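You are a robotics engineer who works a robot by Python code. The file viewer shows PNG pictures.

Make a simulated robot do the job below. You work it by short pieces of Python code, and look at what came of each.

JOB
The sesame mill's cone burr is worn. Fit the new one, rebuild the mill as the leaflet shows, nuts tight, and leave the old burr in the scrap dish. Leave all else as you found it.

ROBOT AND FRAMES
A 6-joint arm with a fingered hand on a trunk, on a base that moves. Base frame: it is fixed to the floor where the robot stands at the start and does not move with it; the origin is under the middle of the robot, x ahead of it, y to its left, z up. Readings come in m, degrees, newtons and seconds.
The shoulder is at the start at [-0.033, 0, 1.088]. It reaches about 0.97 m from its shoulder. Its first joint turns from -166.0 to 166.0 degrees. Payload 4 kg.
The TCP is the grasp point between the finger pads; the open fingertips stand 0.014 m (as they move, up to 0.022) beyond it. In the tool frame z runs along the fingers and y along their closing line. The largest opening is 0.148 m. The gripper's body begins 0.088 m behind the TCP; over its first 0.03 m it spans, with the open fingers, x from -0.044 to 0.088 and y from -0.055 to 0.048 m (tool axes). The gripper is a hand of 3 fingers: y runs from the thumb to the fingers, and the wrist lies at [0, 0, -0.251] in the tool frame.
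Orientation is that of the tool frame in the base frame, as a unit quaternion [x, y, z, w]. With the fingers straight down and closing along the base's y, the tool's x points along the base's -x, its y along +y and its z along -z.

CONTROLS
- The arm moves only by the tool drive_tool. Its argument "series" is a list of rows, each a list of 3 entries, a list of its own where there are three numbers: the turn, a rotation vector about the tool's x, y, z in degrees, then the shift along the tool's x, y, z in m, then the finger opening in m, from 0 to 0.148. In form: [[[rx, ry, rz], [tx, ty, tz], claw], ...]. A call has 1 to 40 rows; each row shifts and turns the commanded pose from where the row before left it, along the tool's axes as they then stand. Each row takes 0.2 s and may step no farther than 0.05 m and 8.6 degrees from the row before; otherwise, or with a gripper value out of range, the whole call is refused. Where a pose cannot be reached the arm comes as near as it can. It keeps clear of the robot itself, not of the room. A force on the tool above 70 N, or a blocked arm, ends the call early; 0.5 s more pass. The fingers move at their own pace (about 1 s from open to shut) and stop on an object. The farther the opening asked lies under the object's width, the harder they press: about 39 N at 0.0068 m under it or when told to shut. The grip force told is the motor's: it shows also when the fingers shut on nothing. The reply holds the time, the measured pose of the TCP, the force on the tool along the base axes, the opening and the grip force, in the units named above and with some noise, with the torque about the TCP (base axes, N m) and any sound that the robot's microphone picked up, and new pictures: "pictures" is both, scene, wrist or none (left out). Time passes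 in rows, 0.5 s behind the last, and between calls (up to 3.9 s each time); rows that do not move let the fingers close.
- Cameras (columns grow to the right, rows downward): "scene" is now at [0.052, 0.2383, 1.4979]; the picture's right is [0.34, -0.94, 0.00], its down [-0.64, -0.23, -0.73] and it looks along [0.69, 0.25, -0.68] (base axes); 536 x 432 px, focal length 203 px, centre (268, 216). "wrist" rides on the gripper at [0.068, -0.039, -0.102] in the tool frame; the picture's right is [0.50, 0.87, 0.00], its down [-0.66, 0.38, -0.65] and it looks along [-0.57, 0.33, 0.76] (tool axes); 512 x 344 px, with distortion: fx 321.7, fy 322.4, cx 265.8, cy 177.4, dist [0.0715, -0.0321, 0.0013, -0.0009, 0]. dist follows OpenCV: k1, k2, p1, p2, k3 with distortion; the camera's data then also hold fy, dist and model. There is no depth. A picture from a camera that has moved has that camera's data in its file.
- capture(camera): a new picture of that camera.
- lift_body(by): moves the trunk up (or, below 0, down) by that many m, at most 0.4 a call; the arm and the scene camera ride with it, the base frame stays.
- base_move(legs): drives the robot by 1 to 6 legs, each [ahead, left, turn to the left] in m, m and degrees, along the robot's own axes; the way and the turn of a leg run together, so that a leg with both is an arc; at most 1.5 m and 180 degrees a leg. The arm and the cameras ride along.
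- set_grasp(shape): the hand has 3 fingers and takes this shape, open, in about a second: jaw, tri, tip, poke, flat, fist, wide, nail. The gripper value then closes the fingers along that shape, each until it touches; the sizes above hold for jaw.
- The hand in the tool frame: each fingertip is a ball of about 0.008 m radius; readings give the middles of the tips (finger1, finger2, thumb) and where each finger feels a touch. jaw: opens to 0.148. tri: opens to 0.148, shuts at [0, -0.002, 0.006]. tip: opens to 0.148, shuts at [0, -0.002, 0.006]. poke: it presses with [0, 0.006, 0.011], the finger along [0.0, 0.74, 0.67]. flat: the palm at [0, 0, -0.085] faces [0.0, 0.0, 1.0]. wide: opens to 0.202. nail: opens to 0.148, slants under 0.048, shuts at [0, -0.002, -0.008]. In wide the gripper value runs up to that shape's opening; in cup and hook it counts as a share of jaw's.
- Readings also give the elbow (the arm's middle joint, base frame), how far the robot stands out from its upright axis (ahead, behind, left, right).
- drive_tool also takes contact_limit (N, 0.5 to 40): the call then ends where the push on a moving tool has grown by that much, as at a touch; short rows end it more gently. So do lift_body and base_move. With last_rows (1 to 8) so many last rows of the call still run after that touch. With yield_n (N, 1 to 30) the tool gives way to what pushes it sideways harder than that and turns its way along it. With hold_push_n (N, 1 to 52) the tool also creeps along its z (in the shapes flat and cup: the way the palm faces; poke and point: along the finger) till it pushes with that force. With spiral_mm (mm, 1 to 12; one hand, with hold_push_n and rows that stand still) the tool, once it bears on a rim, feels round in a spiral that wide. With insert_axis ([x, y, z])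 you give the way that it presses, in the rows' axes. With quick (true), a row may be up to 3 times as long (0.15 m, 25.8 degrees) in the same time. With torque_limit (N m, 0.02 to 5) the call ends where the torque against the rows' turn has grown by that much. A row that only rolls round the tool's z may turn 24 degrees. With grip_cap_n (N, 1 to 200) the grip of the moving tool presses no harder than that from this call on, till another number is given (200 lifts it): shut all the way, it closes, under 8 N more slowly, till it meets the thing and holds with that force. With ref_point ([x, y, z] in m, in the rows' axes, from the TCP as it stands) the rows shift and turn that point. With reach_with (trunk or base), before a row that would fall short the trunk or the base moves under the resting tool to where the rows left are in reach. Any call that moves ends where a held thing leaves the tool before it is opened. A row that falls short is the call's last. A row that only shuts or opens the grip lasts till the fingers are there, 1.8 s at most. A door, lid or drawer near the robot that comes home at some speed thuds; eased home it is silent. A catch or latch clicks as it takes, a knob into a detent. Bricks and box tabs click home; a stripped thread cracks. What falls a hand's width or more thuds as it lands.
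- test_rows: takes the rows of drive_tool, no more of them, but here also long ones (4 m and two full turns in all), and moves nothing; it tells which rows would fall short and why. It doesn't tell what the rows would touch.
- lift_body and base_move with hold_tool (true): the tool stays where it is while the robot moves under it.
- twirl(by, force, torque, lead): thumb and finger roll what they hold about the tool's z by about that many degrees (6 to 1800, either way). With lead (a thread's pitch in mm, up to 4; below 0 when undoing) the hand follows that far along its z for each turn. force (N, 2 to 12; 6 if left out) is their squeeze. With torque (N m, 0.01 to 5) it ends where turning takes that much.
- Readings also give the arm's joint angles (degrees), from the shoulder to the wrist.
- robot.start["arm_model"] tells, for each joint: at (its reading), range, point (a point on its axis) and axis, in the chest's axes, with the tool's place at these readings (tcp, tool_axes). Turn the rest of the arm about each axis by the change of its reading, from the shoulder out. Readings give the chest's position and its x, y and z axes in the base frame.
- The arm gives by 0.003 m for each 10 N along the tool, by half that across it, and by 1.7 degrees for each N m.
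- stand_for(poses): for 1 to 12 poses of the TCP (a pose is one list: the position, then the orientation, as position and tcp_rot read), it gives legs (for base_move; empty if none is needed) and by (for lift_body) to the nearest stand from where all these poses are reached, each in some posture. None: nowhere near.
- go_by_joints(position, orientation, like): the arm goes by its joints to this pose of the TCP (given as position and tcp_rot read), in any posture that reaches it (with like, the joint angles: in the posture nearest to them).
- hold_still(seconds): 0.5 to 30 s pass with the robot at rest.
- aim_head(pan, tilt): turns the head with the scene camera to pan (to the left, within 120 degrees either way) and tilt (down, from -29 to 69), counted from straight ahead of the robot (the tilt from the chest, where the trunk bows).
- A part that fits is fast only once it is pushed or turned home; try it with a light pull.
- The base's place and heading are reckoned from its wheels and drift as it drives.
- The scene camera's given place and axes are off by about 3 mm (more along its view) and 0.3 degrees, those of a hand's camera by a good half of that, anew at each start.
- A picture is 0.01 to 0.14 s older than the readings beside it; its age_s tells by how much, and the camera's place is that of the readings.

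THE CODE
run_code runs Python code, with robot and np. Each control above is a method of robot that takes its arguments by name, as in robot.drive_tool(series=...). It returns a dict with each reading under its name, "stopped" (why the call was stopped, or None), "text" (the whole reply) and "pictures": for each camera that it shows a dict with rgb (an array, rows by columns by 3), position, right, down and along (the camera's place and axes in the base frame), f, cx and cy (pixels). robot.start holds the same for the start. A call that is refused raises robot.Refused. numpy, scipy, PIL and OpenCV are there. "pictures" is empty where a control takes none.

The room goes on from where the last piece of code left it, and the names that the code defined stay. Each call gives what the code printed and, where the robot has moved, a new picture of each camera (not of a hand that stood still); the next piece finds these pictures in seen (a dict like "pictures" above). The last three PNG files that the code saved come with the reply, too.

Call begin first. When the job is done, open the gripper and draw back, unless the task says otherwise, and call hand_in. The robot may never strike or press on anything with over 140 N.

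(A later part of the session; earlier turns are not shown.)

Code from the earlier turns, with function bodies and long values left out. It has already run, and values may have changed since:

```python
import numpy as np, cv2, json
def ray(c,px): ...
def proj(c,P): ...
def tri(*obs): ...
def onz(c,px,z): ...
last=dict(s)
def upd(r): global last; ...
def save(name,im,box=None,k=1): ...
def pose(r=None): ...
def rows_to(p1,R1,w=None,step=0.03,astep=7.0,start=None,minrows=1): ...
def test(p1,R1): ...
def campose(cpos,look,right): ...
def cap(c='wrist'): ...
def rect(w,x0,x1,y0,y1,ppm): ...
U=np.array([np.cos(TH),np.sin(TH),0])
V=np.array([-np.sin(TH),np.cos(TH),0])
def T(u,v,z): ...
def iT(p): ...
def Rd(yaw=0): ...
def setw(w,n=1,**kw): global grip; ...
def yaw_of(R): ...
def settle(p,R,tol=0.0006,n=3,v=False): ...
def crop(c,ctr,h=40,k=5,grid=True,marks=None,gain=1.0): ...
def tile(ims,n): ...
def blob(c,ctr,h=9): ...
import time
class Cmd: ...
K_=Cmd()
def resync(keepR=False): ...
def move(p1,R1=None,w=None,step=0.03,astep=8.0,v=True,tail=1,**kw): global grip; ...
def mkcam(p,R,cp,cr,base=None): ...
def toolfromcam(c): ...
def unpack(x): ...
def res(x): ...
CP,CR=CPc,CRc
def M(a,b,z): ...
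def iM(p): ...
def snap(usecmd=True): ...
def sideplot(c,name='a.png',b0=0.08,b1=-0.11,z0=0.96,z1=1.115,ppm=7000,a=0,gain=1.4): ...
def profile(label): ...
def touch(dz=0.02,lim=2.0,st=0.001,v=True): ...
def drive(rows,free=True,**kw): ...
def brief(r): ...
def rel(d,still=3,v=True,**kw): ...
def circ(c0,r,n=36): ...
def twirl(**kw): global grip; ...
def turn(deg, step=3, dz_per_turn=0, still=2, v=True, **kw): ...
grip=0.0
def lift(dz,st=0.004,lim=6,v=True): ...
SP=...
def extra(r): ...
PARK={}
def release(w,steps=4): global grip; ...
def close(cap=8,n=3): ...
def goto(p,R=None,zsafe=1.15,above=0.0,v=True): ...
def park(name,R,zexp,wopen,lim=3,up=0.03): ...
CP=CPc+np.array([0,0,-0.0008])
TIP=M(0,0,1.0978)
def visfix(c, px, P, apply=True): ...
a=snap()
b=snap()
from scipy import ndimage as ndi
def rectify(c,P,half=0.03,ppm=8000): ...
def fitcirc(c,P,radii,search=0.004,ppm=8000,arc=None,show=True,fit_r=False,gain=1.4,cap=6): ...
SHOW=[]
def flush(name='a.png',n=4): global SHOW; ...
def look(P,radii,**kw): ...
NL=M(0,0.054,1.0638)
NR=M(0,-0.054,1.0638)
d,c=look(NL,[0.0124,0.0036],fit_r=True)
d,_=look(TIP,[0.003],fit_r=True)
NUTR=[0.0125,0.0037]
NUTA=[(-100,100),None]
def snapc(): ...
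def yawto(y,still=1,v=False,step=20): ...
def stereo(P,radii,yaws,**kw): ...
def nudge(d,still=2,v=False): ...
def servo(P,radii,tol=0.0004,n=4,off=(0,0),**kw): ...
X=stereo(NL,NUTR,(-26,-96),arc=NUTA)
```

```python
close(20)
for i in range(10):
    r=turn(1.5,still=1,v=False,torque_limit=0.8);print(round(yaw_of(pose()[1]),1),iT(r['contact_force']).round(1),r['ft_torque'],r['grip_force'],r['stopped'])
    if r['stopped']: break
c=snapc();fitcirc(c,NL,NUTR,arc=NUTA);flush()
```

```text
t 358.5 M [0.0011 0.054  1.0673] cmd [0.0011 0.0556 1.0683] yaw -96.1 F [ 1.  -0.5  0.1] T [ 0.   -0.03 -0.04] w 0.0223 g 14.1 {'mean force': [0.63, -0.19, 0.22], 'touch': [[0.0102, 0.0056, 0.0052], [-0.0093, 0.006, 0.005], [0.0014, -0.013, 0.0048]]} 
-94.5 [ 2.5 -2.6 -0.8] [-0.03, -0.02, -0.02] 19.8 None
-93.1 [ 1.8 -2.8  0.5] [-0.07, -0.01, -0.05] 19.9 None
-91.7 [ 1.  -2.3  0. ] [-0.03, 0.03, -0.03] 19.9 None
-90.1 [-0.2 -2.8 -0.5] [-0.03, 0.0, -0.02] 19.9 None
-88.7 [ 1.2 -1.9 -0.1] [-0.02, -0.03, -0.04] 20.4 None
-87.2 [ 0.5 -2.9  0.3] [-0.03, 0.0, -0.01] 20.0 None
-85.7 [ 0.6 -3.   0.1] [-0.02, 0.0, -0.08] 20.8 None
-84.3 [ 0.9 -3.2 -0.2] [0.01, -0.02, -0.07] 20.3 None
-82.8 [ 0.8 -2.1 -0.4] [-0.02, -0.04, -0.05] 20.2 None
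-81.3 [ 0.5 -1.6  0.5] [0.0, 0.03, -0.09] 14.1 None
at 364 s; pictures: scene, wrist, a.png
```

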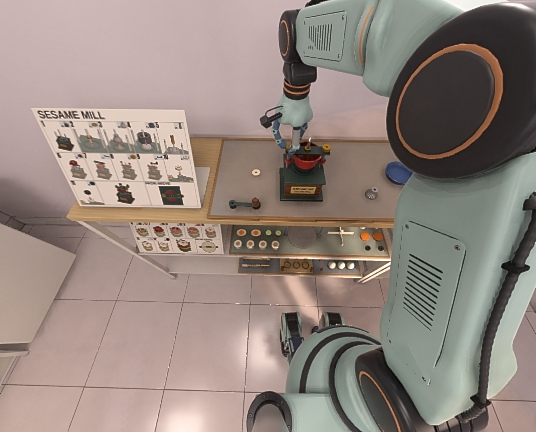

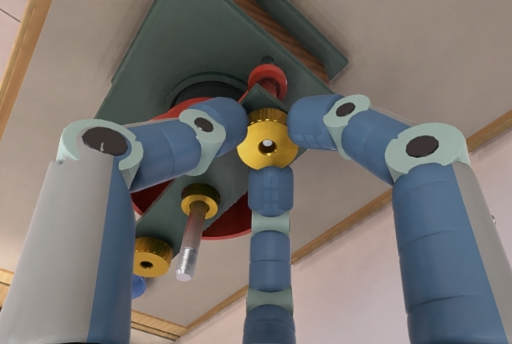

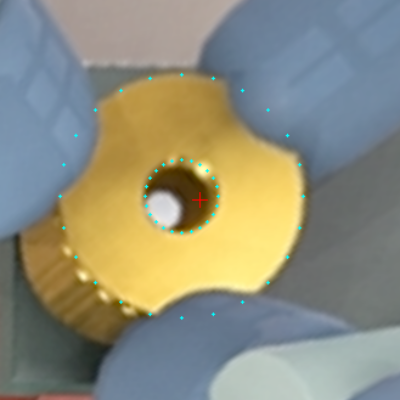

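```python
for i in range(12):
    r=turn(3,still=1,v=False,torque_limit=0.8);print(round(yaw_of(pose()[1]),1),iT(r['contact_force']).round(1),r['ft_torque'],r['grip_force'],r['gripper_width'],r['stopped'],r['fingertips'])
    if i%3==2: c=snapc();fitcirc(c,NL,NUTR,arc=NUTA)
    if r['stopped']: break
flush()
```

```text
-78.0 [-0.2 -4.1  0.8] [0.03, 0.0, -0.02] 19.8 0.0216 None [[0.014, 0.0097, 0.0045], [-0.0138, 0.0088, 0.0049], [-0.0002, -0.0179, 0.0048]]
-75.2 [-0.2 -3.5  0. ] [0.04, 0.01, -0.02] 19.9 0.0217 None [[0.014, 0.0097, 0.0045], [-0.0132, 0.0083, 0.0047], [-0.0002, -0.0179, 0.0048]]
-72.2 [ 1.1 -0.  -2.9] [-0.02, -0.04, 0.0] 20.3 0.0221 None [[0.0148, 0.0085, 0.0059], [-0.0138, 0.0097, 0.005], [-0.0002, -0.0179, 0.0048]]
-69.1 [ 1.  -1.8 -1.1] [0.05, -0.01, -0.01] 19.5 0.022 None [[0.0139, 0.0082, 0.0047], [-0.0138, 0.0097, 0.005], [-0.0002, -0.0179, 0.0048]]
-66.0 [-0.8 -2.1 -3.8] [-0.04, 0.03, -0.02] 19.9 0.0221 None [[0.0139, 0.0082, 0.0047], [-0.0144, 0.0085, 0.0054], [-0.0002, -0.0179, 0.0048]]
-63.0 [ 0.5 -2.  -2.9] [-0.03, -0.02, -0.03] 19.9 0.0221 None [[0.015, 0.0082, 0.005], [-0.0144, 0.0085, 0.0054], [-0.0002, -0.0179, 0.0048]]
-60.0 [ 2.  -2.9 -3.1] [0.0, -0.04, -0.03] 20.4 0.0219 None [[0.0134, 0.0092, 0.0042], [-0.0144, 0.0085, 0.0054], [-0.0002, -0.0179, 0.0048]]
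-57.2 [ 1.7 -2.2 -1.2] [-0.03, -0.03, 0.01] 19.8 0.0219 None [[0.0134, 0.0092, 0.0042], [-0.0144, 0.0085, 0.0054], [-0.0002, -0.0179, 0.0048]]
-54.0 [ 2.3 -2.9 -0.8] [-0.02, 0.0, -0.01] 19.5 0.0221 None [[0.0134, 0.0092, 0.0042], [-0.0144, 0.0085, 0.0054], [-0.0002, -0.0179, 0.0048]]
-51.1 [ 2.4 -0.7 -2.3] [-0.03, -0.05, 0.0] 19.8 0.0221 None [[0.0134, 0.0092, 0.0042], [-0.0144, 0.0085, 0.0054], [-0.0002, -0.0179, 0.0048]]
-48.2 [-1.3 -0.7 -1.5] [0.0, 0.0, -0.02] 13.9 0.0222 None [[0.0153, 0.0079, 0.0048], [-0.0127, 0.0084, 0.005], [-0.0002, -0.0179, 0.0048]]
-45.0 [ 0.2 -0.1 -3. ] [0.01, -0.01, -0.03] 19.5 0.0223 None [[0.0153, 0.0079, 0.0048], [-0.0127, 0.0084, 0.005], [-0.0002, -0.0179, 0.0048]]
at 375 s; pictures: scene, wrist, a.png
```

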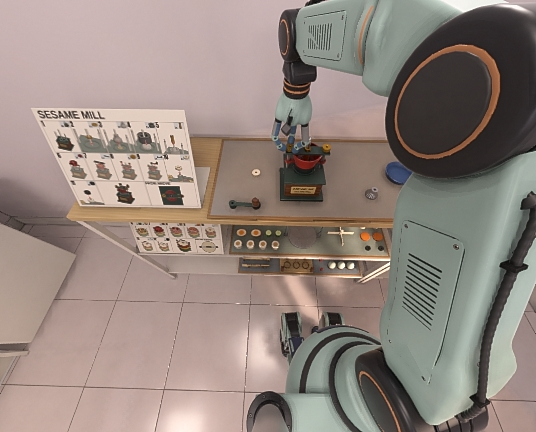

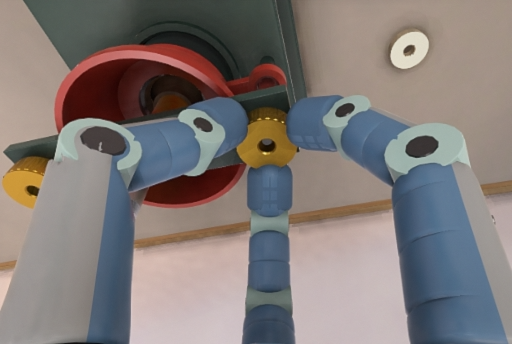

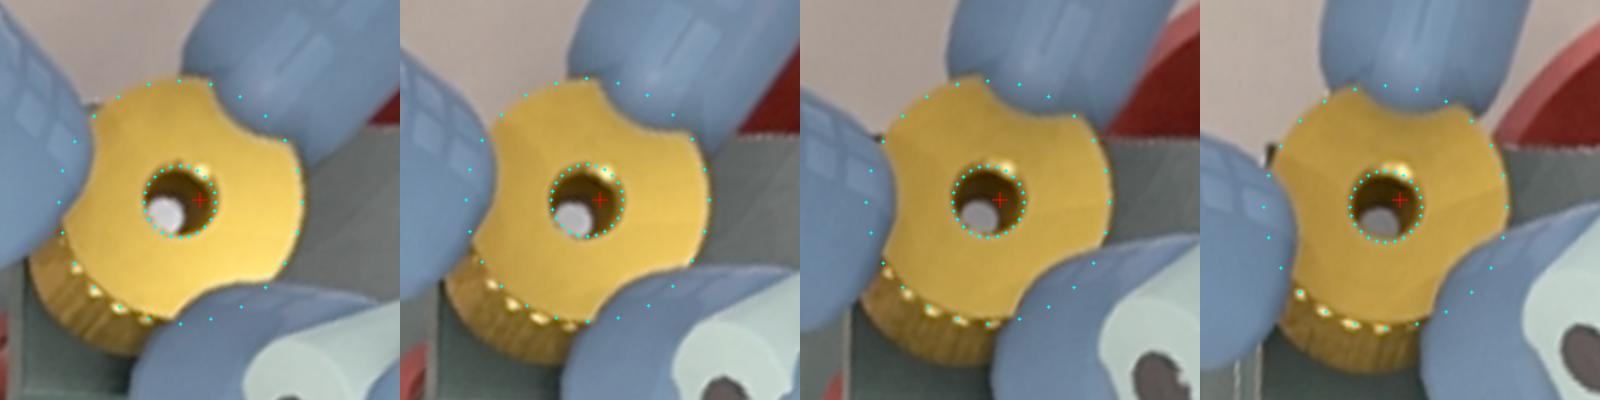

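```python
def stroke(y0,y1,wopen=0.030,cap=8,dz=0.0,tl=0.25,v=True):
    """open, swing to yaw y0, close, turn to y1 (dz rises during the turn)"""
    global grip
    d=y0-yaw_of(K_.R);d=(d+180)%360-180;n=max(1,int(np.ceil(abs(d)/20)))
    grip=wopen
    drive([[[0,0,0],[0,0,0],wopen]]+[[[0,0,-d/n],[0,0,0],wopen]]*n+[[[0,0,0],[0,0,0],wopen]],free=False)
    grip=0.0;d=y1-y0;n=int(np.ceil(abs(d)/12))
    r=drive([[[0,0,0],[0,0,0],0.0]]*2+[[[0,0,-d/n],[0,0,-dz/n],0.0]]*n+[[[0,0,0],[0,0,0],0.0]]*2,free=False,grip_cap_n=cap,torque_limit=tl)
    if v: print('yaw %.0f z %.4f'%(yaw_of(pose()[1]),K_.p[2]),'F',iT(r.get('mean force',r['contact_force'])).round(1),'Tz',r['ft_torque'][2],'w',r['gripper_width'],'g',r['grip_force'],r['stopped'] or '',{k:v for k,v in extra(r).items() if k not in('mean force','touch')} or '')
    return r
turn(24,step=8);tot=60
t0=time.time()
for i in range(8):
    r=stroke(-101,-21);tot+=80
    if r['stopped']: break
print(time.time()-t0,tot)
setw(0.031,2)
X=stereo(NL+[0,0,0.002],NUTR,(-26,-96),arc=NUTA);flush()
```

```text
t 376.5 M [0.0016 0.055  1.0679] cmd [0.0011 0.0556 1.0683] yaw -21.3 F [-0.5 -3.  -0.7] T [-0.02  0.04 -0.01] w 0.0226 g 20.4 {'mean force': [-0.45, -2.42, -1.87], 'touch': [[0.0111, 0.0048, 0.0054], [-0.0089, 0.0057, 0.0052], [0.001, -0.0141, 0.0049]]} 
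yaw -21 z 1.0683 F [-3.2 -0.2  0.2] Tz -0.02 w 0.0224 g 8.4  
yaw -21 z 1.0683 F [-3.7  0.3  0.4] Tz -0.02 w 0.0199 g 8.3  
yaw -21 z 1.0683 F [-3.5  0.3  0.8] Tz -0.06 w 0.0193 g 8.4  
yaw -21 z 1.0683 F [-3.  -0.8  0. ] Tz -0.01 w 0.018 g 8.0  
yaw -21 z 1.0683 F [-2.8  0.5  0.4] Tz -0.01 w 0.0192 g 7.4  
yaw -21 z 1.0683 F [-2.8  0.4 -0.3] Tz -0.05 w 0.0185 g 7.9  
yaw -21 z 1.0683 F [-3.7 -0.3 -0. ] Tz -0.05 w 0.0187 g 8.2  
yaw -21 z 1.0683 F [-1.2 -1.8  0.5] Tz 0.03 w 0.0208 g 8.3  
69.76563239097595 700
seen at [0.0008 0.055  1.0652] res [0.0005, 0.0005] rel. to tool [-0.0003 -0.0005 -0.0031]
at 418 s; pictures: scene, wrist, a.png
```

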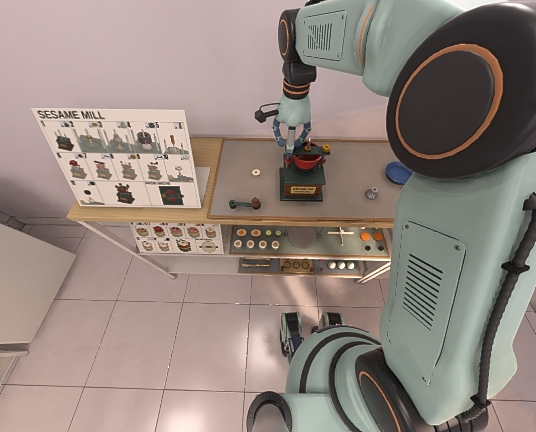

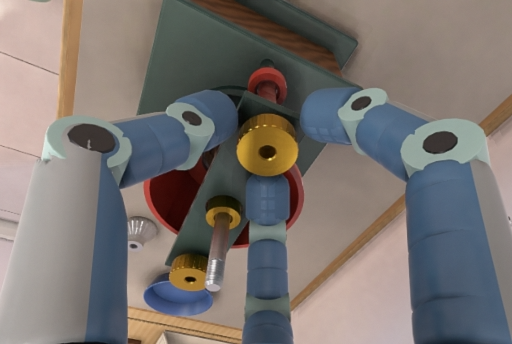

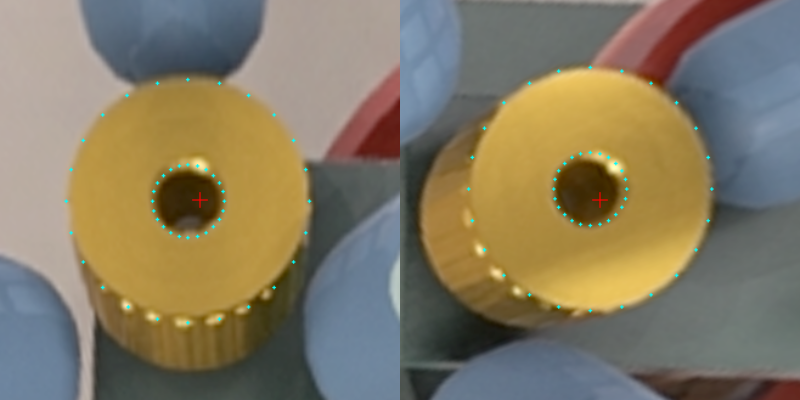

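```python
nudge([-0.0005,-0.0002])
for i in range(9):
    r=stroke(-101,-21,dz=0.0002);tot+=80
    if r['stopped']: break
def pull(d=0.003):
    z0=K_.p[2]
    r=lift(d,st=0.001,lim=3.5,v=False);f=r.get('mean force',r['contact_force'])[2]
    ok=(not r['stopped']) and f>-1.0
    print('pull: z %.4f'%r['position'][2],'Fz',f,'w',r['gripper_width'],'free' if ok else 'held',(r['stopped'] or '')[:40])
    if not ok: rel([0,0,z0-K_.p[2]],still=1,v=False)
    return ok
print(tot,pull())
c=snapc();fitcirc(c,np.array([*K_.p[:2],K_.p[2]-0.003]),NUTR,arc=NUTA);flush()
```

```text
yaw -21 z 1.0685 F [ 0.2 -0.6 -0.5] Tz -0.03 w 0.0209 g 8.4  
yaw -21 z 1.0687 F [ 0.4 -0.8 -0.4] Tz -0.04 w 0.0206 g 8.5  
yaw -21 z 1.0689 F [ 0.  -0.1  0.1] Tz -0.08 w 0.0211 g 7.0  
yaw -21 z 1.0691 F [-0.9 -0.5 -0.5] Tz -0.01 w 0.02 g 5.5  
yaw -21 z 1.0693 F [-1.5 -0.   2. ] Tz -0.01 w 0.0199 g 8.9  
yaw -21 z 1.0695 F [-1.2 -0.2 -0.4] Tz 0.01 w 0.0216 g 7.5  
yaw -21 z 1.0697 F [ 0.2 -0.3  0.9] Tz -0.01 w 0.0221 g 7.4  
yaw -21 z 1.0699 F [-0.3  0.4 -0.1] Tz -0.03 w 0.0209 g 7.8  
yaw -21 z 1.0701 F [-0.2 -1.4 -0.5] Tz -0.03 w 0.0211 g 5.5  
pull: z 1.0686 Fz -0.4 w 0.0194 held stopped in row 3: the force on the tool 
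1420 False
at 464 s; pictures: scene, wrist, a.png
```

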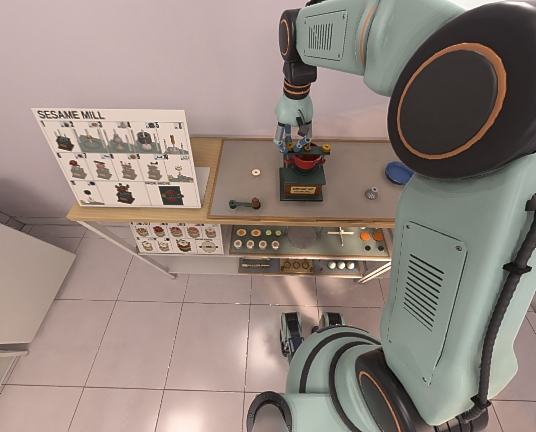

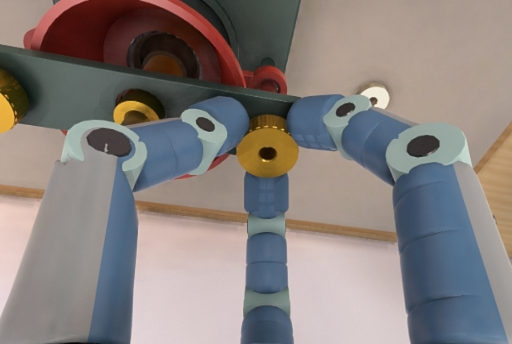

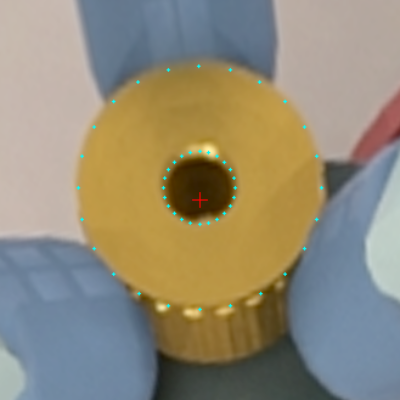

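```python
off=False
for i in range(5):
    for j in range(2):
        r=stroke(-101,-21,dz=0.0002);tot+=80
    if r['stopped']: break
    off=pull()
    if off: break
print(tot,off)
c=snapc();fitcirc(c,np.array([*K_.p[:2],K_.p[2]-0.003]),NUTR,arc=NUTA);flush()
```

```text
yaw -21 z 1.0703 F [-2.4 -1.7  0.1] Tz 0.01 w 0.0197 g 7.4  
yaw -21 z 1.0705 F [-0.1 -2.5 -0.3] Tz -0.03 w 0.0178 g 8.0  
pull: z 1.0746 Fz 0.31 w 0.0177 free 
1580 True
at 475 s; pictures: scene, wrist, a.png
```

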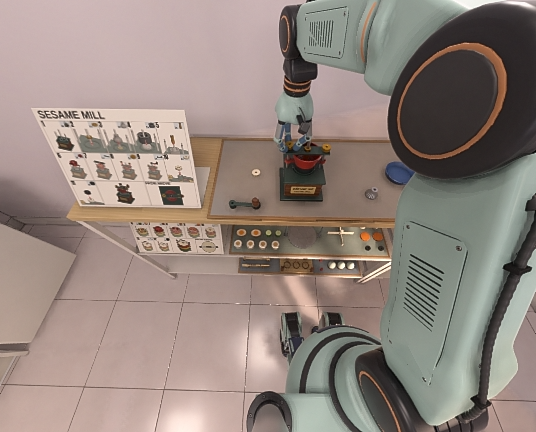

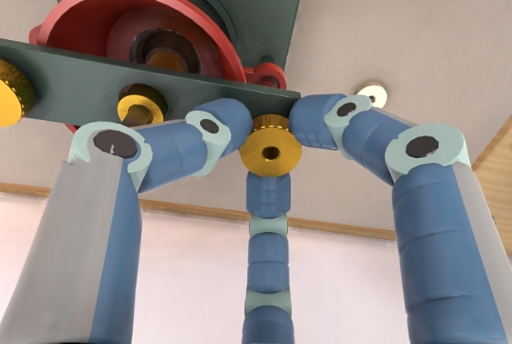

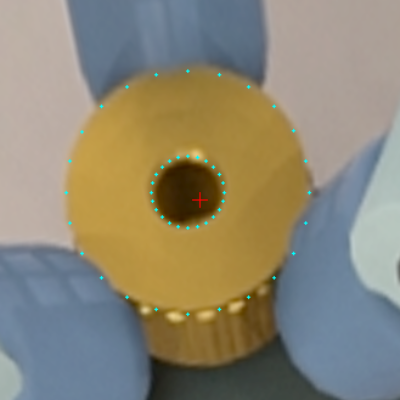

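```python
r=lift(0.02,st=0.003,lim=4)
if not r['stopped']:
    move([*K_.p[:2],1.14],v=False)
    def park(name,R,zexp,wopen,lim=3,up=0.03,zsafe=1.15,press=0.0):
        goto(T(*SP[name],zexp+0.012),R,zsafe=zsafe)
        r=touch(0.024,lim=lim)
        if not r['stopped']: print('NO TOUCH');return
        rel([0,0,-press],still=2)
        PARK[name]=(K_.p.copy(),K_.R);release(wopen)
        a=snap();lift(up,st=0.01);b=snap();return a,b
    a,b=park('n2',Rd(-30),0.902,0.036)
    POS={}
    POS['n2']=fitcirc(b,T(*SP['n2'],0.899),NUTR,arc=NUTA);print(iT(POS['n2']))
    print(iT(fitcirc(a,T(*SP['n2'],0.899),NUTR,arc=NUTA)));flush()
```

```text
t 476.7 M [0.0004 0.0543 1.0939] cmd [0.0005 0.0552 1.0936] yaw -20.8 F [ 0.7 -0.  -0.2] T [ 0.02 -0.02  0.  ] w 0.0177 g 5.6 {'mean force': [-0.09, 0.22, -0.62], 'touch': [[0.0096, 0.0081, 0.0057], [-0.0114, 0.0089, 0.0058], [-0.0005, -0.011, 0.0063]]} 
t 482.4 M [-0.0211  0.2584  0.9159] cmd [-0.0198  0.2608  0.9142] yaw -29.8 F [0.4 0.4 0.2] T [0.02 0.04 0.04] w 0.0184 g 5.0 {'mean force': [-0.05, 0.2, -0.82], 'touch': [[0.0101, 0.008, 0.0059], [-0.0108, 0.008, 0.0058], [-0.0002, -0.0097, 0.0058]]} 
t 485.5 M [-0.0206  0.2592  0.9033] cmd [-0.0198  0.2608  0.9033] yaw -29.8 F [ 0.1 -0.3  0.4] T [-0.03  0.01 -0.02] w 0.0181 g 7.1 {'touch': [[0.0102, 0.0071, 0.0055], [-0.0109, 0.0084, 0.0071], [-0.0011, -0.0104, 0.0061]]} STOP: stopped in row 13: the force on the tool changed by as much as was asked; the commanded pose now lies on the r
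t 486.1 M [-0.02    0.2599  0.9036] cmd [-0.0198  0.2608  0.9033] yaw -29.8 F [0.3 0.2 0.1] T [-0.    0.02  0.03] w 0.0181 g 5.6 {'mean force': [-0.48, 0.02, 0.32], 'touch': [[0.0104, 0.007, 0.0056], [-0.0101, 0.008, 0.0063], [-0.0004, -0.0106, 0.0065]]} 
t 488.1 M [-0.0201  0.2599  0.9037] cmd [-0.0198  0.2608  0.9033] yaw -29.8 F [-0.7 -0.1 -0.2] T [ 0.01  0.01 -0.01] w 0.036 g 0.1 {'mean force': [0.13, 0.12, 0.57]} 
t 489.9 M [-0.0207  0.2589  0.9346] cmd [-0.02    0.2604  0.9336] yaw -29.8 F [ 0.9 -0.2 -0.6] T [-0.01 -0.01 -0.04] w 0.0352 g 0.0 {'mean force': [0.1, -0.53, 0.18]} 
[0.6351 0.4986 0.899 ]
[0.6365 0.4992 0.899 ]
at 490 s; pictures: scene, wrist, a.png
```

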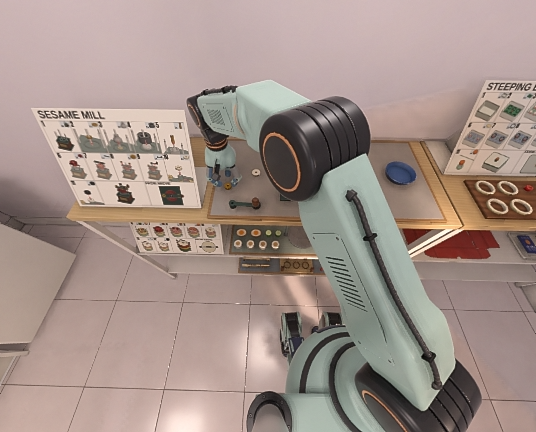

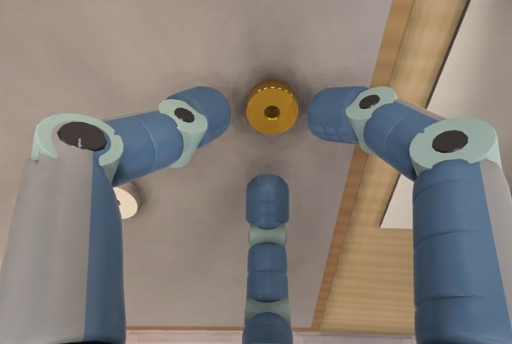

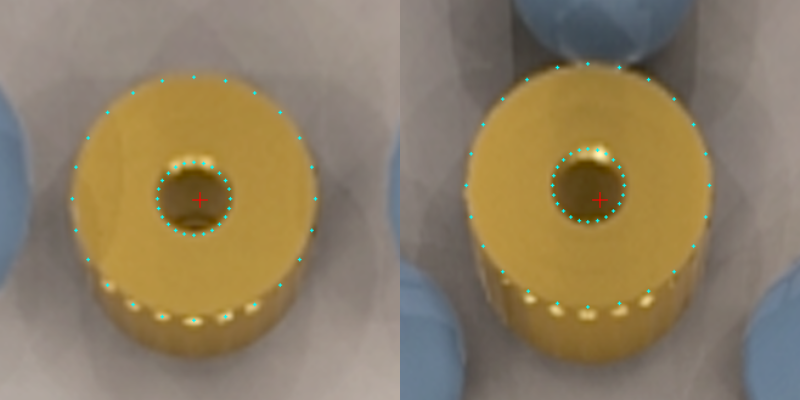

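```python
setw(0.034,1)
goto(NR+[0,0,0.05],Rd(-1),zsafe=1.14)
move(NR+[0,0,0.020],v=False);move(NR+[0,0,0.0045],step=0.004,contact_limit=5,tail=2)
X=stereo(NR,NUTR,(34,-36),arc=NUTA)
servo(X,NUTR,arc=NUTA,tol=0.0006)
flush()
```

```text
t 495.9 M [ 0.0012 -0.0518  1.1137] cmd [ 0.0002 -0.0537  1.1138] yaw -1.1 F [-0.7 -0.2  0. ] T [-0.01  0.03 -0.01] w 0.0332 g 0.1 {'mean force': [0.13, -0.22, -0.28]} 
t 498.0 M [ 0.0004 -0.0533  1.071 ] cmd [ 0.     -0.0539  1.0686] yaw -1.1 F [-0.7  1.  -0.2] T [-0.02  0.02  0.  ] w 0.0332 g 0.0 {'mean force': [-0.37, -0.29, -0.21]} 
seen at [ 0.0009 -0.0532  1.0622] res [0.0005, 0.0005] rel. to tool [ 0.0009  0.0007 -0.0064]
 offset mm [1.5 1. ]
 offset mm [-0.56 -0.19]
at 501 s; pictures: scene, wrist, a.png
```

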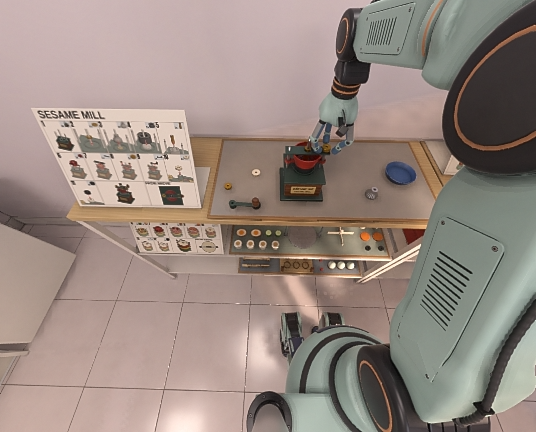

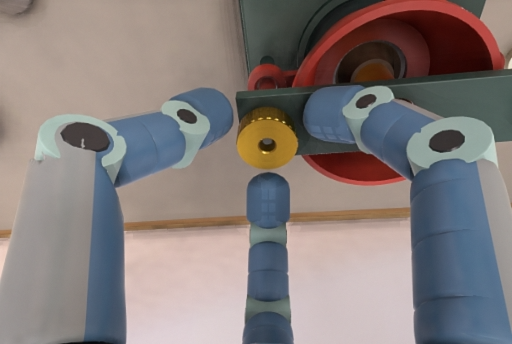

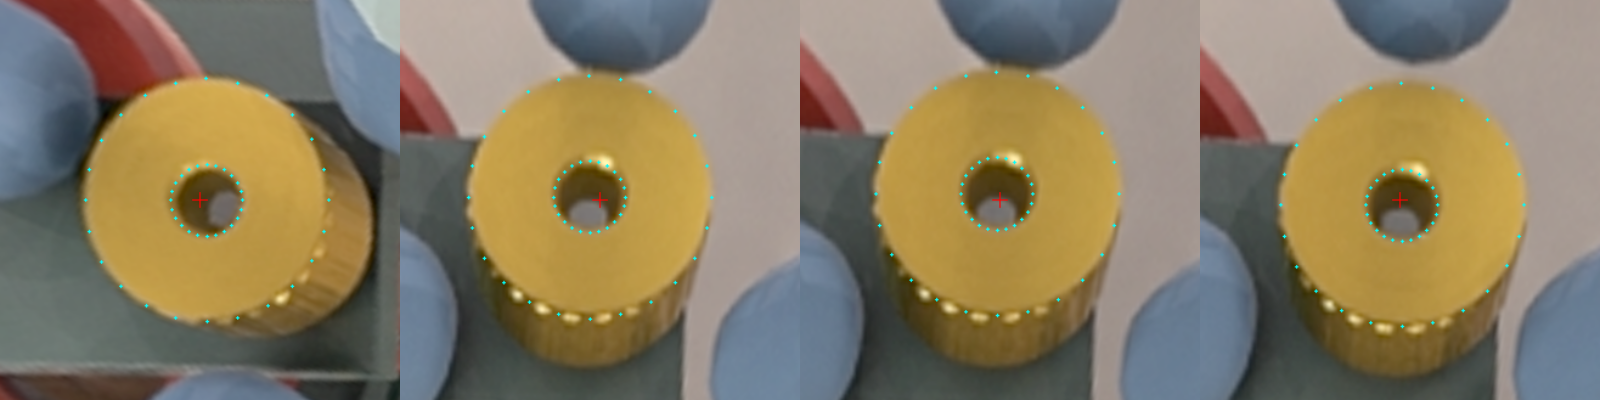

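```python
rel([0,0,-0.0018],contact_limit=4);K_.p[2]+=0.0015
close(20,4)
for i in range(14):
    r=turn(2,still=1,v=False,torque_limit=0.8);print(round(yaw_of(pose()[1]),1),iT(r['contact_force']).round(1),r['ft_torque'],r['grip_force'],r['stopped'])
    if r['stopped']: break
turn(38-yaw_of(K_.R),step=6,torque_limit=0.5)
c=snapc();fitcirc(c,NR,NUTR,arc=NUTA);flush()
```

```text
t 501.8 M [ 0.0015 -0.0538  1.0686] cmd [ 0.0013 -0.0531  1.0668] yaw -35.9 F [-0.8 -0.3  0.2] T [-0.   -0.01 -0.01] w 0.0332 g 0.0 {'mean force': [-0.15, -0.01, 0.08]} 
t 503.2 M [ 0.0009 -0.0535  1.0665] cmd [ 0.0013 -0.0531  1.0683] yaw -36.0 F [-0.4  1.1 -0.5] T [-0.06 -0.03 -0.03] w 0.0189 g 20.3 {'mean force': [-0.42, -0.27, 0.47], 'touch': [[0.0106, 0.0061, 0.0041], [-0.0111, 0.0062, 0.006], [-0.001, -0.0121, 0.0065]]} 
-33.9 [-2.4  0.   0.4] [-0.1, 0.01, -0.03] 19.2 None
-31.8 [-0.5  0.3 -0.3] [-0.04, -0.01, -0.04] 20.3 None
-30.0 [-1.8  0.5  0.1] [-0.05, -0.03, -0.05] 19.6 None
-28.0 [ 0.   0.1 -0.4] [-0.04, 0.02, -0.06] 20.0 None
-26.1 [-0.3 -0.  -0.1] [-0.05, -0.03, 0.0] 19.8 None
-24.1 [-0.2 -0.4  0.4] [-0.01, -0.04, -0.06] 20.2 None
-21.9 [ 0.1  0.4 -0.3] [-0.03, -0.02, -0.02] 20.7 None
-19.9 [ 0.1 -0.7  1.2] [-0.02, -0.02, -0.04] 20.0 None
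-17.9 [-1.   0.9  0.9] [-0.01, 0.01, -0.06] 19.5 None
-16.1 [-0.8 -0.3 -1. ] [-0.03, 0.04, -0.01] 19.9 None
-13.9 [-0.3 -0.9  0.4] [-0.06, 0.03, -0.04] 20.2 None
-12.0 [-1.  -0.1  0.3] [-0.06, -0.02, -0.03] 19.8 None
-9.9 [ 2.6  0.4 -0.1] [-0.05, -0.04, -0.01] 19.7 None
-8.1 [0.7 0.3 0.3] [-0.08, -0.05, -0.04] 20.2 None
t 512.6 M [-0.0006 -0.0534  1.0674] cmd [ 0.0013 -0.0531  1.0683] yaw 38.0 F [-0.8  0.2 -0.2] T [-0.03 -0.01 -0.02] w 0.0186 g 20.0 {'mean force': [0.24, -0.75, 0.2], 'touch': [[0.0102, 0.0054, 0.0054], [-0.0112, 0.0049, 0.0052], [-0.0009, -0.0131, 0.0064]]}
at 513 s; pictures: scene, wrist, a.png
```

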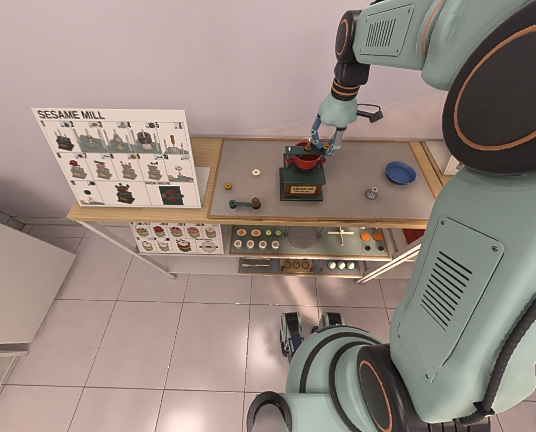

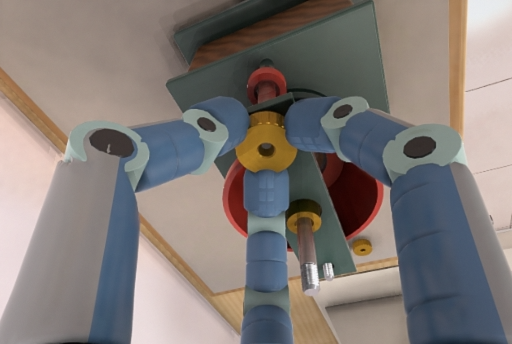

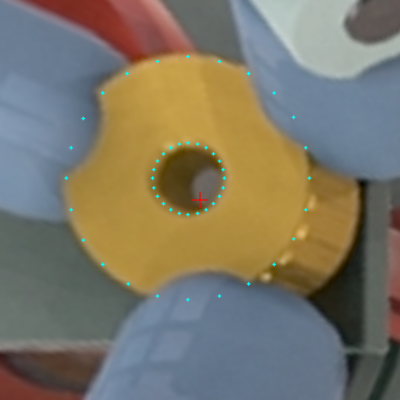

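```python
tot=70
for i in range(8):
    r=stroke(-41,39,dz=0.0001);tot+=80
    if r['stopped']: break
setw(0.031,2)
X=stereo(NR+[0,0,0.002],NUTR,(34,-36),arc=NUTA);flush()
```

```text
yaw 39 z 1.0684 F [ 0.3 -2.5  0.1] Tz -0.05 w 0.0207 g 8.5  
yaw 39 z 1.0685 F [ 1.9 -1.5  0.2] Tz -0.02 w 0.0212 g 8.4  
yaw 40 z 1.0686 F [ 2.5 -0.9  0. ] Tz 0.0 w 0.0209 g 8.1  
yaw 39 z 1.0687 F [0.5 0.9 0.4] Tz -0.02 w 0.0208 g 6.0  
yaw 39 z 1.0688 F [-0.6 -0.2 -0.2] Tz -0.02 w 0.0205 g 8.1  
yaw 39 z 1.0689 F [ 0.4 -2.7 -0.1] Tz -0.06 w 0.0198 g 7.6  
yaw 39 z 1.0690 F [ 0.7 -0.1  1.7] Tz -0.04 w 0.0188 g 7.8  
yaw 39 z 1.0691 F [-1.3 -0.  -0.1] Tz -0.02 w 0.0235 g 8.2  
seen at [ 0.0018 -0.053   1.0666] res [0.0005, 0.0005] rel. to tool [ 0.0005  0.     -0.0024]
at 555 s; pictures: scene, wrist, a.png
```

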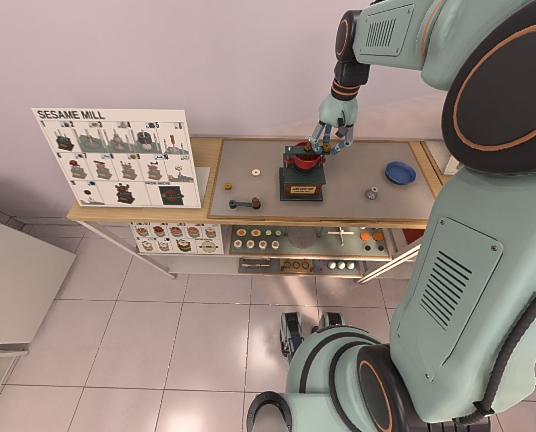

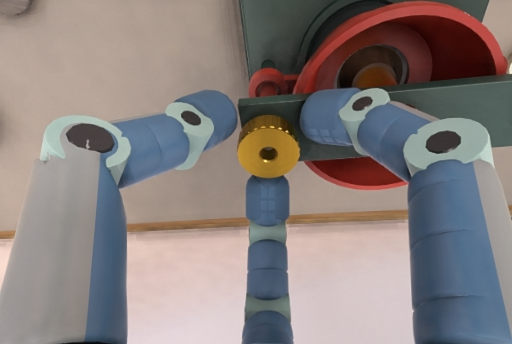

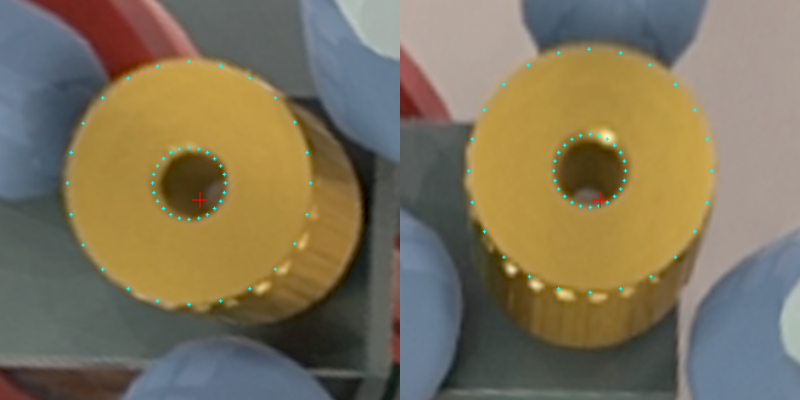

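```python
for i in range(10):
    r=stroke(-41,39,dz=0.00022);tot+=80
    if r['stopped']: break
off=pull()
for i in range(6):
    if off: break
    r=stroke(-41,39,dz=0.0002);tot+=80
    off=pull()
print(tot,off)
if off: r=lift(0.02,st=0.003,lim=4)
```

```text
yaw 39 z 1.0693 F [ 1.8 -0.5  0.4] Tz -0.01 w 0.0216 g 8.5  
yaw 39 z 1.0695 F [-0.1 -0.1  0. ] Tz -0.03 w 0.0219 g 8.2  
yaw 39 z 1.0697 F [ 0.2 -1.7  0. ] Tz -0.05 w 0.0216 g 5.2  
yaw 39 z 1.0699 F [-1.7 -0.3  1. ] Tz 0.01 w 0.021 g 5.8  
yaw 39 z 1.0702 F [-0.2 -0.5  0.2] Tz -0.04 w 0.0226 g 8.0  
yaw 39 z 1.0704 F [ 0.5  0.  -0.2] Tz 0.01 w 0.023 g 7.8  
yaw 39 z 1.0706 F [ 0.9 -1.8  0.4] Tz -0.03 w 0.0197 g 7.9  
yaw 39 z 1.0708 F [ 0.4 -1.4 -0.1] Tz -0.06 w 0.021 g 8.0  
yaw 39 z 1.0710 F [ 1.2 -0.7  0.3] Tz -0.04 w 0.0228 g 5.4  
yaw 39 z 1.0713 F [ 1.7 -0.3  0.4] Tz 0.01 w 0.0228 g 5.7  
pull: z 1.0696 Fz -0.23 w 0.0228 free 
1510 True
t 608.6 M [ 0.0009 -0.0542  1.092 ] cmd [ 0.0013 -0.0532  1.0941] yaw 39.3 F [ 0.1 -0.4 -0.2] T [-0.01  0.    0.02] w 0.0227 g 5.7 {'mean force': [-0.1, 0.11, -0.25], 'touch': [[0.0099, 0.0048, 0.0051], [-0.0107, 0.0072, 0.0049], [0.0, -0.0123, 0.0057]]}
at 609 s; pictures: scene, wrist
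```

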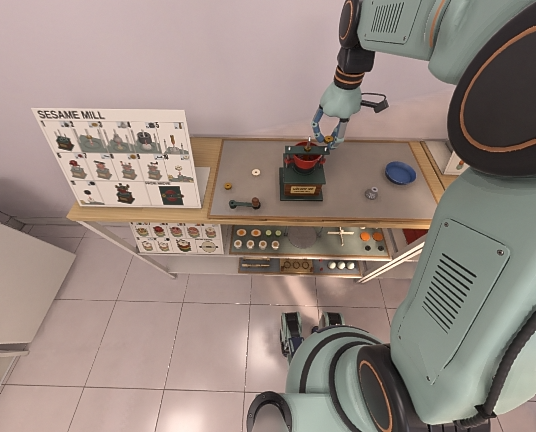

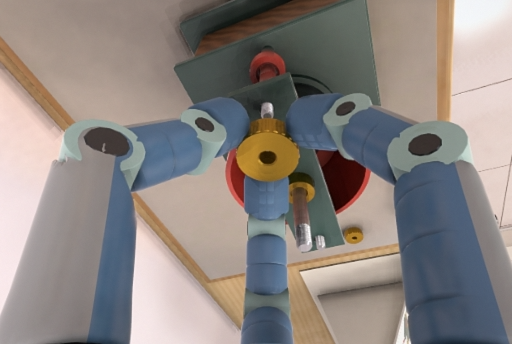

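```python
move([*K_.p[:2],1.15],v=False)
a,b=park('n1',Rd(-30),0.902,0.036)
POS['n1']=fitcirc(b,T(*SP['n1'],0.899),NUTR,arc=NUTA);print(iT(POS['n1']))
print(iT(fitcirc(a,T(*SP['n1'],0.899),NUTR,arc=NUTA)));SHOW=[]
move([*K_.p[:2],1.15],v=False);setw(0.11,1)
B=[]
for p_,y in ((M(-0.03,0,1.14),-30),(M(0,0.03,1.14),-91)):
    move(p_,Rd(y),tail=2);B.append(snap())
save('a.png',np.hstack([rectify(c,M(0,0,1.051),0.08,5000)[0] for c in B]))
```

```text
t 614.2 M [-0.0206  0.1653  0.9098] cmd [-0.018   0.1651  0.9137] yaw -29.8 F [0.3 0.2 0.3] T [ 0.03 -0.03  0.  ] w 0.0211 g 7.6 {'mean force': [0.25, 0.03, -0.93], 'touch': [[0.0101, 0.0061, 0.0049], [-0.012, 0.007, 0.005], [0.0001, -0.0107, 0.0052]]} 
t 617.1 M [-0.0204  0.1659  0.9015] cmd [-0.018   0.1651  0.9015] yaw -29.8 F [-0.3  1.3 -0.4] T [-0.02 -0.02 -0.01] w 0.0215 g 8.3 {'touch': [[0.0108, 0.0053, 0.005], [-0.0128, 0.0088, 0.0059], [-0.0002, -0.0109, 0.0055]]} STOP: stopped in row 12: the force on the tool changed by as much as was asked; the commanded pose now lies on the r
t 617.8 M [-0.0204  0.1659  0.9015] cmd [-0.018   0.1651  0.9015] yaw -29.8 F [0.4 1.2 0.1] T [-0.05 -0.02  0.  ] w 0.0215 g 8.3 {'mean force': [0.32, 0.02, 0.5], 'touch': [[0.0099, 0.0066, 0.0051], [-0.0103, 0.0086, 0.0061], [-0.0006, -0.011, 0.0066]]} 
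t 619.9 M [-0.0201  0.1658  0.902 ] cmd [-0.018   0.1651  0.9015] yaw -29.9 F [-0.3  0.5  1.5] T [-0.01 -0.03 -0.03] w 0.037 g 0.1 {'mean force': [0.14, -0.09, 1.04], 'touch': [[0.0245, 0.0094, 0.0141], [-0.0225, 0.0133, 0.015], None]} 
t 621.7 M [-0.0189  0.1652  0.9302] cmd [-0.0182  0.1651  0.9312] yaw -29.8 F [-0.5 -0.4  0.4] T [ 0.02 -0.04  0.  ] w 0.0361 g 0.1 {'mean force': [0.11, -0.15, 0.57]} 
[0.6351 0.4039 0.899 ]
[0.6345 0.4036 0.899 ]
t 626.8 M [-0.0306 -0.0005  1.1388] cmd [-0.0301 -0.0001  1.1398] yaw -29.8 F [-0.2  0.2 -0.4] T [0.   0.04 0.  ] w 0.1093 g 0.1 {'mean force': [0.49, -0.47, -0.19]} 
t 628.8 M [0.0002 0.0293 1.1402] cmd [0.     0.0299 1.14  ] yaw -91.0 F [-0.9  0.3 -0.2] T [-0.01 -0.01 -0.02] w 0.1093 g 0.1 {'mean force': [0.23, -0.15, -0.19]}
at 629 s; pictures: scene, wrist, a.png
```

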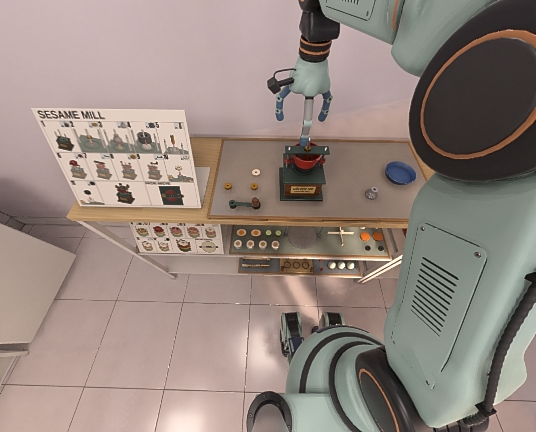

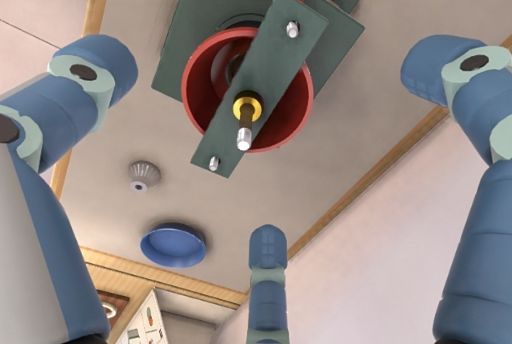

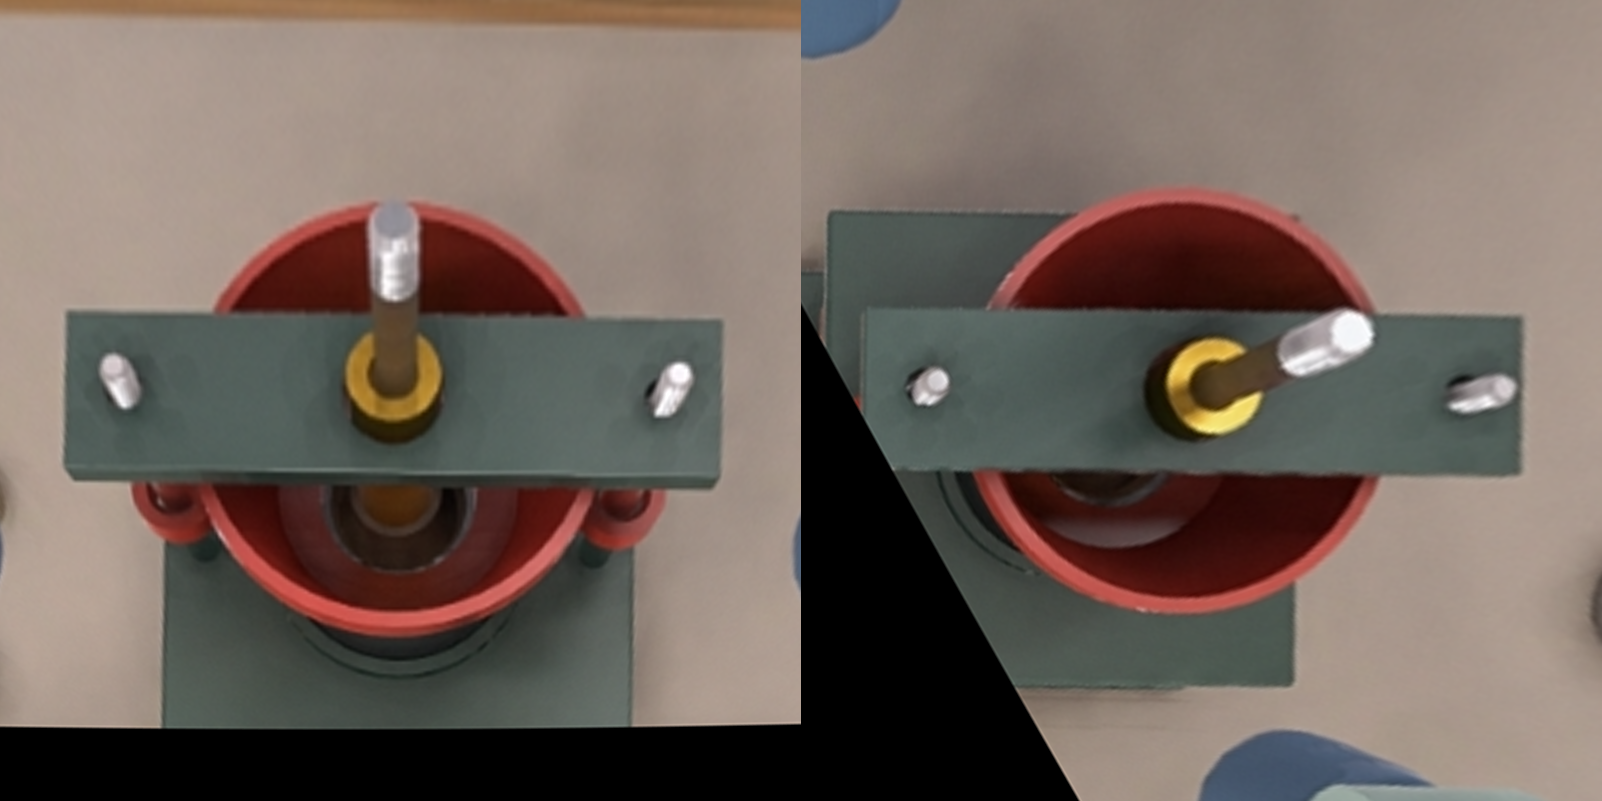

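```python
for p_,y in ((M(0,-0.03,1.14),29),(M(0.03,0,1.14),-150+0),(M(-0.02,0.02,1.125),-60)):
    move(p_,Rd(y),tail=2,v=False);B.append(snap())
PIN={'S':(TIP,0.003),'L':(M(0,0.054,1.061),0.0021),'R':(M(0,-0.054,1.061),0.0021)}
OBP={}
for n,(P,r_) in PIN.items():
    o=[]
    for i,c in enumerate(B):
        px=proj(c,P)[0]
        if 5<px[1]<335 and 110<px[0]<430:
            X=fitcirc(c,P,[r_],arc=[(-120,120)],search=0.003);o.append((i,proj(c,X)[0]));print(n,i,iM(X))
    OBP[n]=dict(o);X,e=tri(*[(B[i],p) for i,p in o]);print(n,'->',iM(X),e)
save('a.png',tile([cv2.resize(x,(250,250)) for x in SHOW],5));SHOW=[]
```

```text
S 0 [-0.0034  0.0018  1.0978]
S 1 [0.0014 0.0007 1.0978]
S 2 [0.0017 0.     1.0978]
S 3 [0.0009 0.0005 1.0978]
S 4 [0.0015 0.0002 1.0978]
S -> [0.0008 0.0006 1.0968] [0.0032, 0.0008, 0.0011, 0.0005, 0.0012]
L 0 [0.0001 0.0546 1.061 ]
L 1 [0.0008 0.0551 1.061 ]
L 2 [0.0013 0.0533 1.061 ]
L 3 [0.0013 0.0548 1.061 ]
L 4 [0.0009 0.0543 1.061 ]
L -> [0.0011 0.0546 1.0598] [0.0005, 0.0002, 0.0005, 0.0003, 0.0005]
R 0 [ 0.0005 -0.053   1.061 ]
R 1 [ 0.0016 -0.0525  1.061 ]
R 2 [ 0.0018 -0.054   1.061 ]
R 3 [ 0.0021 -0.0527  1.061 ]
R 4 [ 0.0014 -0.0535  1.061 ]
R -> [ 0.0018 -0.0537  1.0598] [0.0005, 0.0002, 0.0003, 0.0002, 0.0006]
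at 641 s; pictures: scene, wrist, a.png
```

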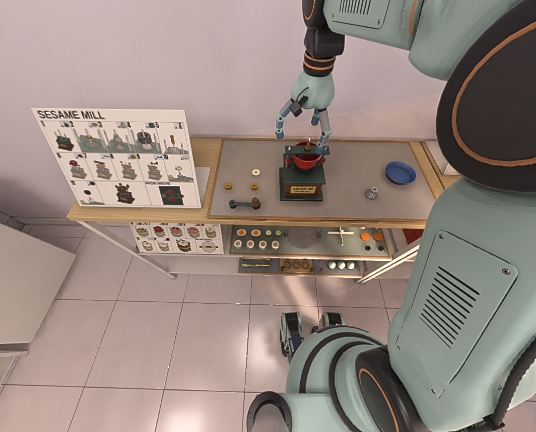

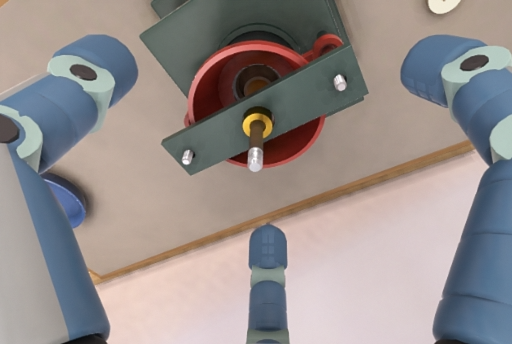

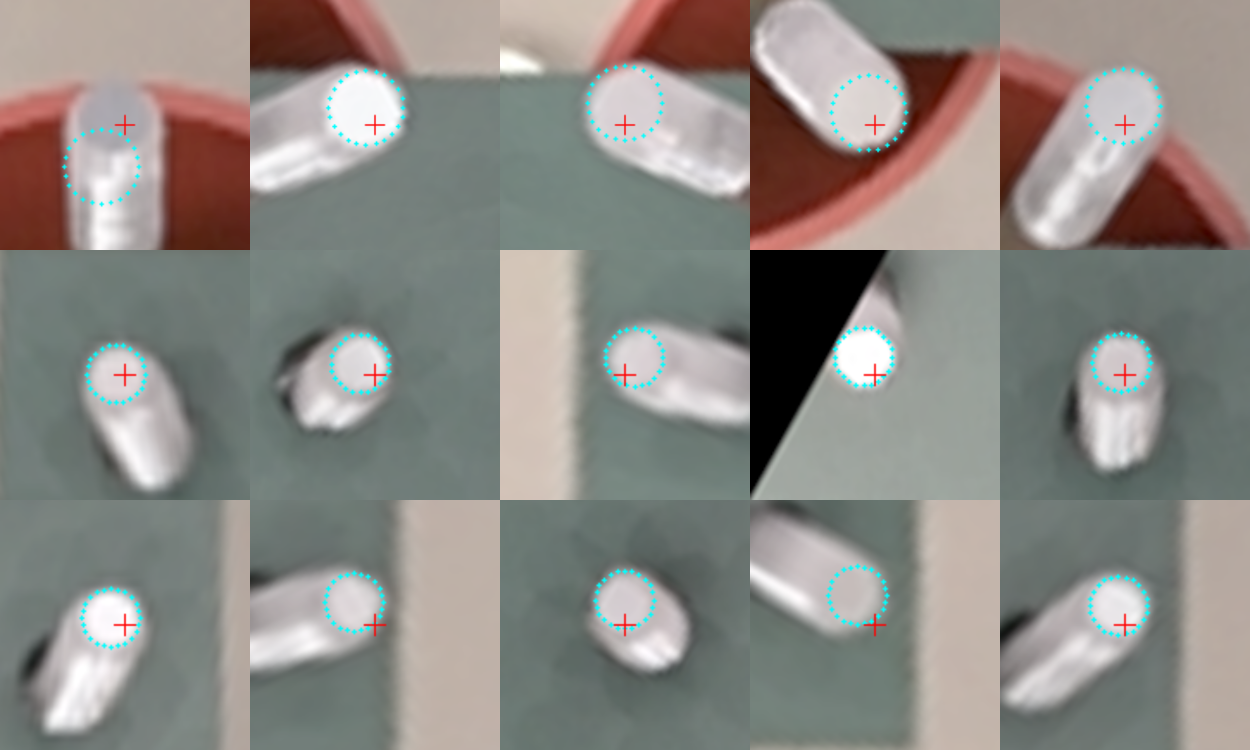

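```python
MC=iT(M(0.0014,0.00045,0))[:2];MY=-0.75
TIP=M(0,0,1.0975);PL=M(0,0.0541,1.060);PR=M(0,-0.0541,1.060)
move(M(0.0085,0,1.13),Rd(-90+MY),w=0.055);setw(0.055,1)
move(M(0.0085,0,1.075),tail=2)
c=snapc()
for P,r_ in ((TIP,0.003),(PL,0.0021),(PR,0.0021)): print(proj(c,P),iM(fitcirc(c,P,[r_],arc=[(-120,120)],search=0.003)))
print(last['fingertips']);flush()
```

```text
t 642.3 M [0.0083 0.0002 1.1306] cmd [0.0085 0.     1.13  ] yaw -90.3 F [-0.6  0.1  0.4] T [0.   0.   0.01] w 0.0543 g 0.0  
t 643.5 M [ 0.0065 -0.0003  1.0762] cmd [ 0.0083 -0.      1.0751] yaw -90.3 F [0.1 0.9 0.8] T [0.01 0.03 0.  ] w 0.0547 g 0.1 {'mean force': [0.08, 0.45, -0.44]} 
[[246.4412 185.2098]] [0.     0.0022 1.0975]
[[329.0552   1.2564]] [0.0012 0.0549 1.06  ]
[[201.5057 203.0935]] [ 0.0001 -0.0514  1.06  ]
[[0.0296, 0.016, 0.0055], [-0.0301, 0.0179, 0.0068], [-0.0002, -0.0359, 0.0059]]
at 644 s; pictures: scene, wrist, a.png
```

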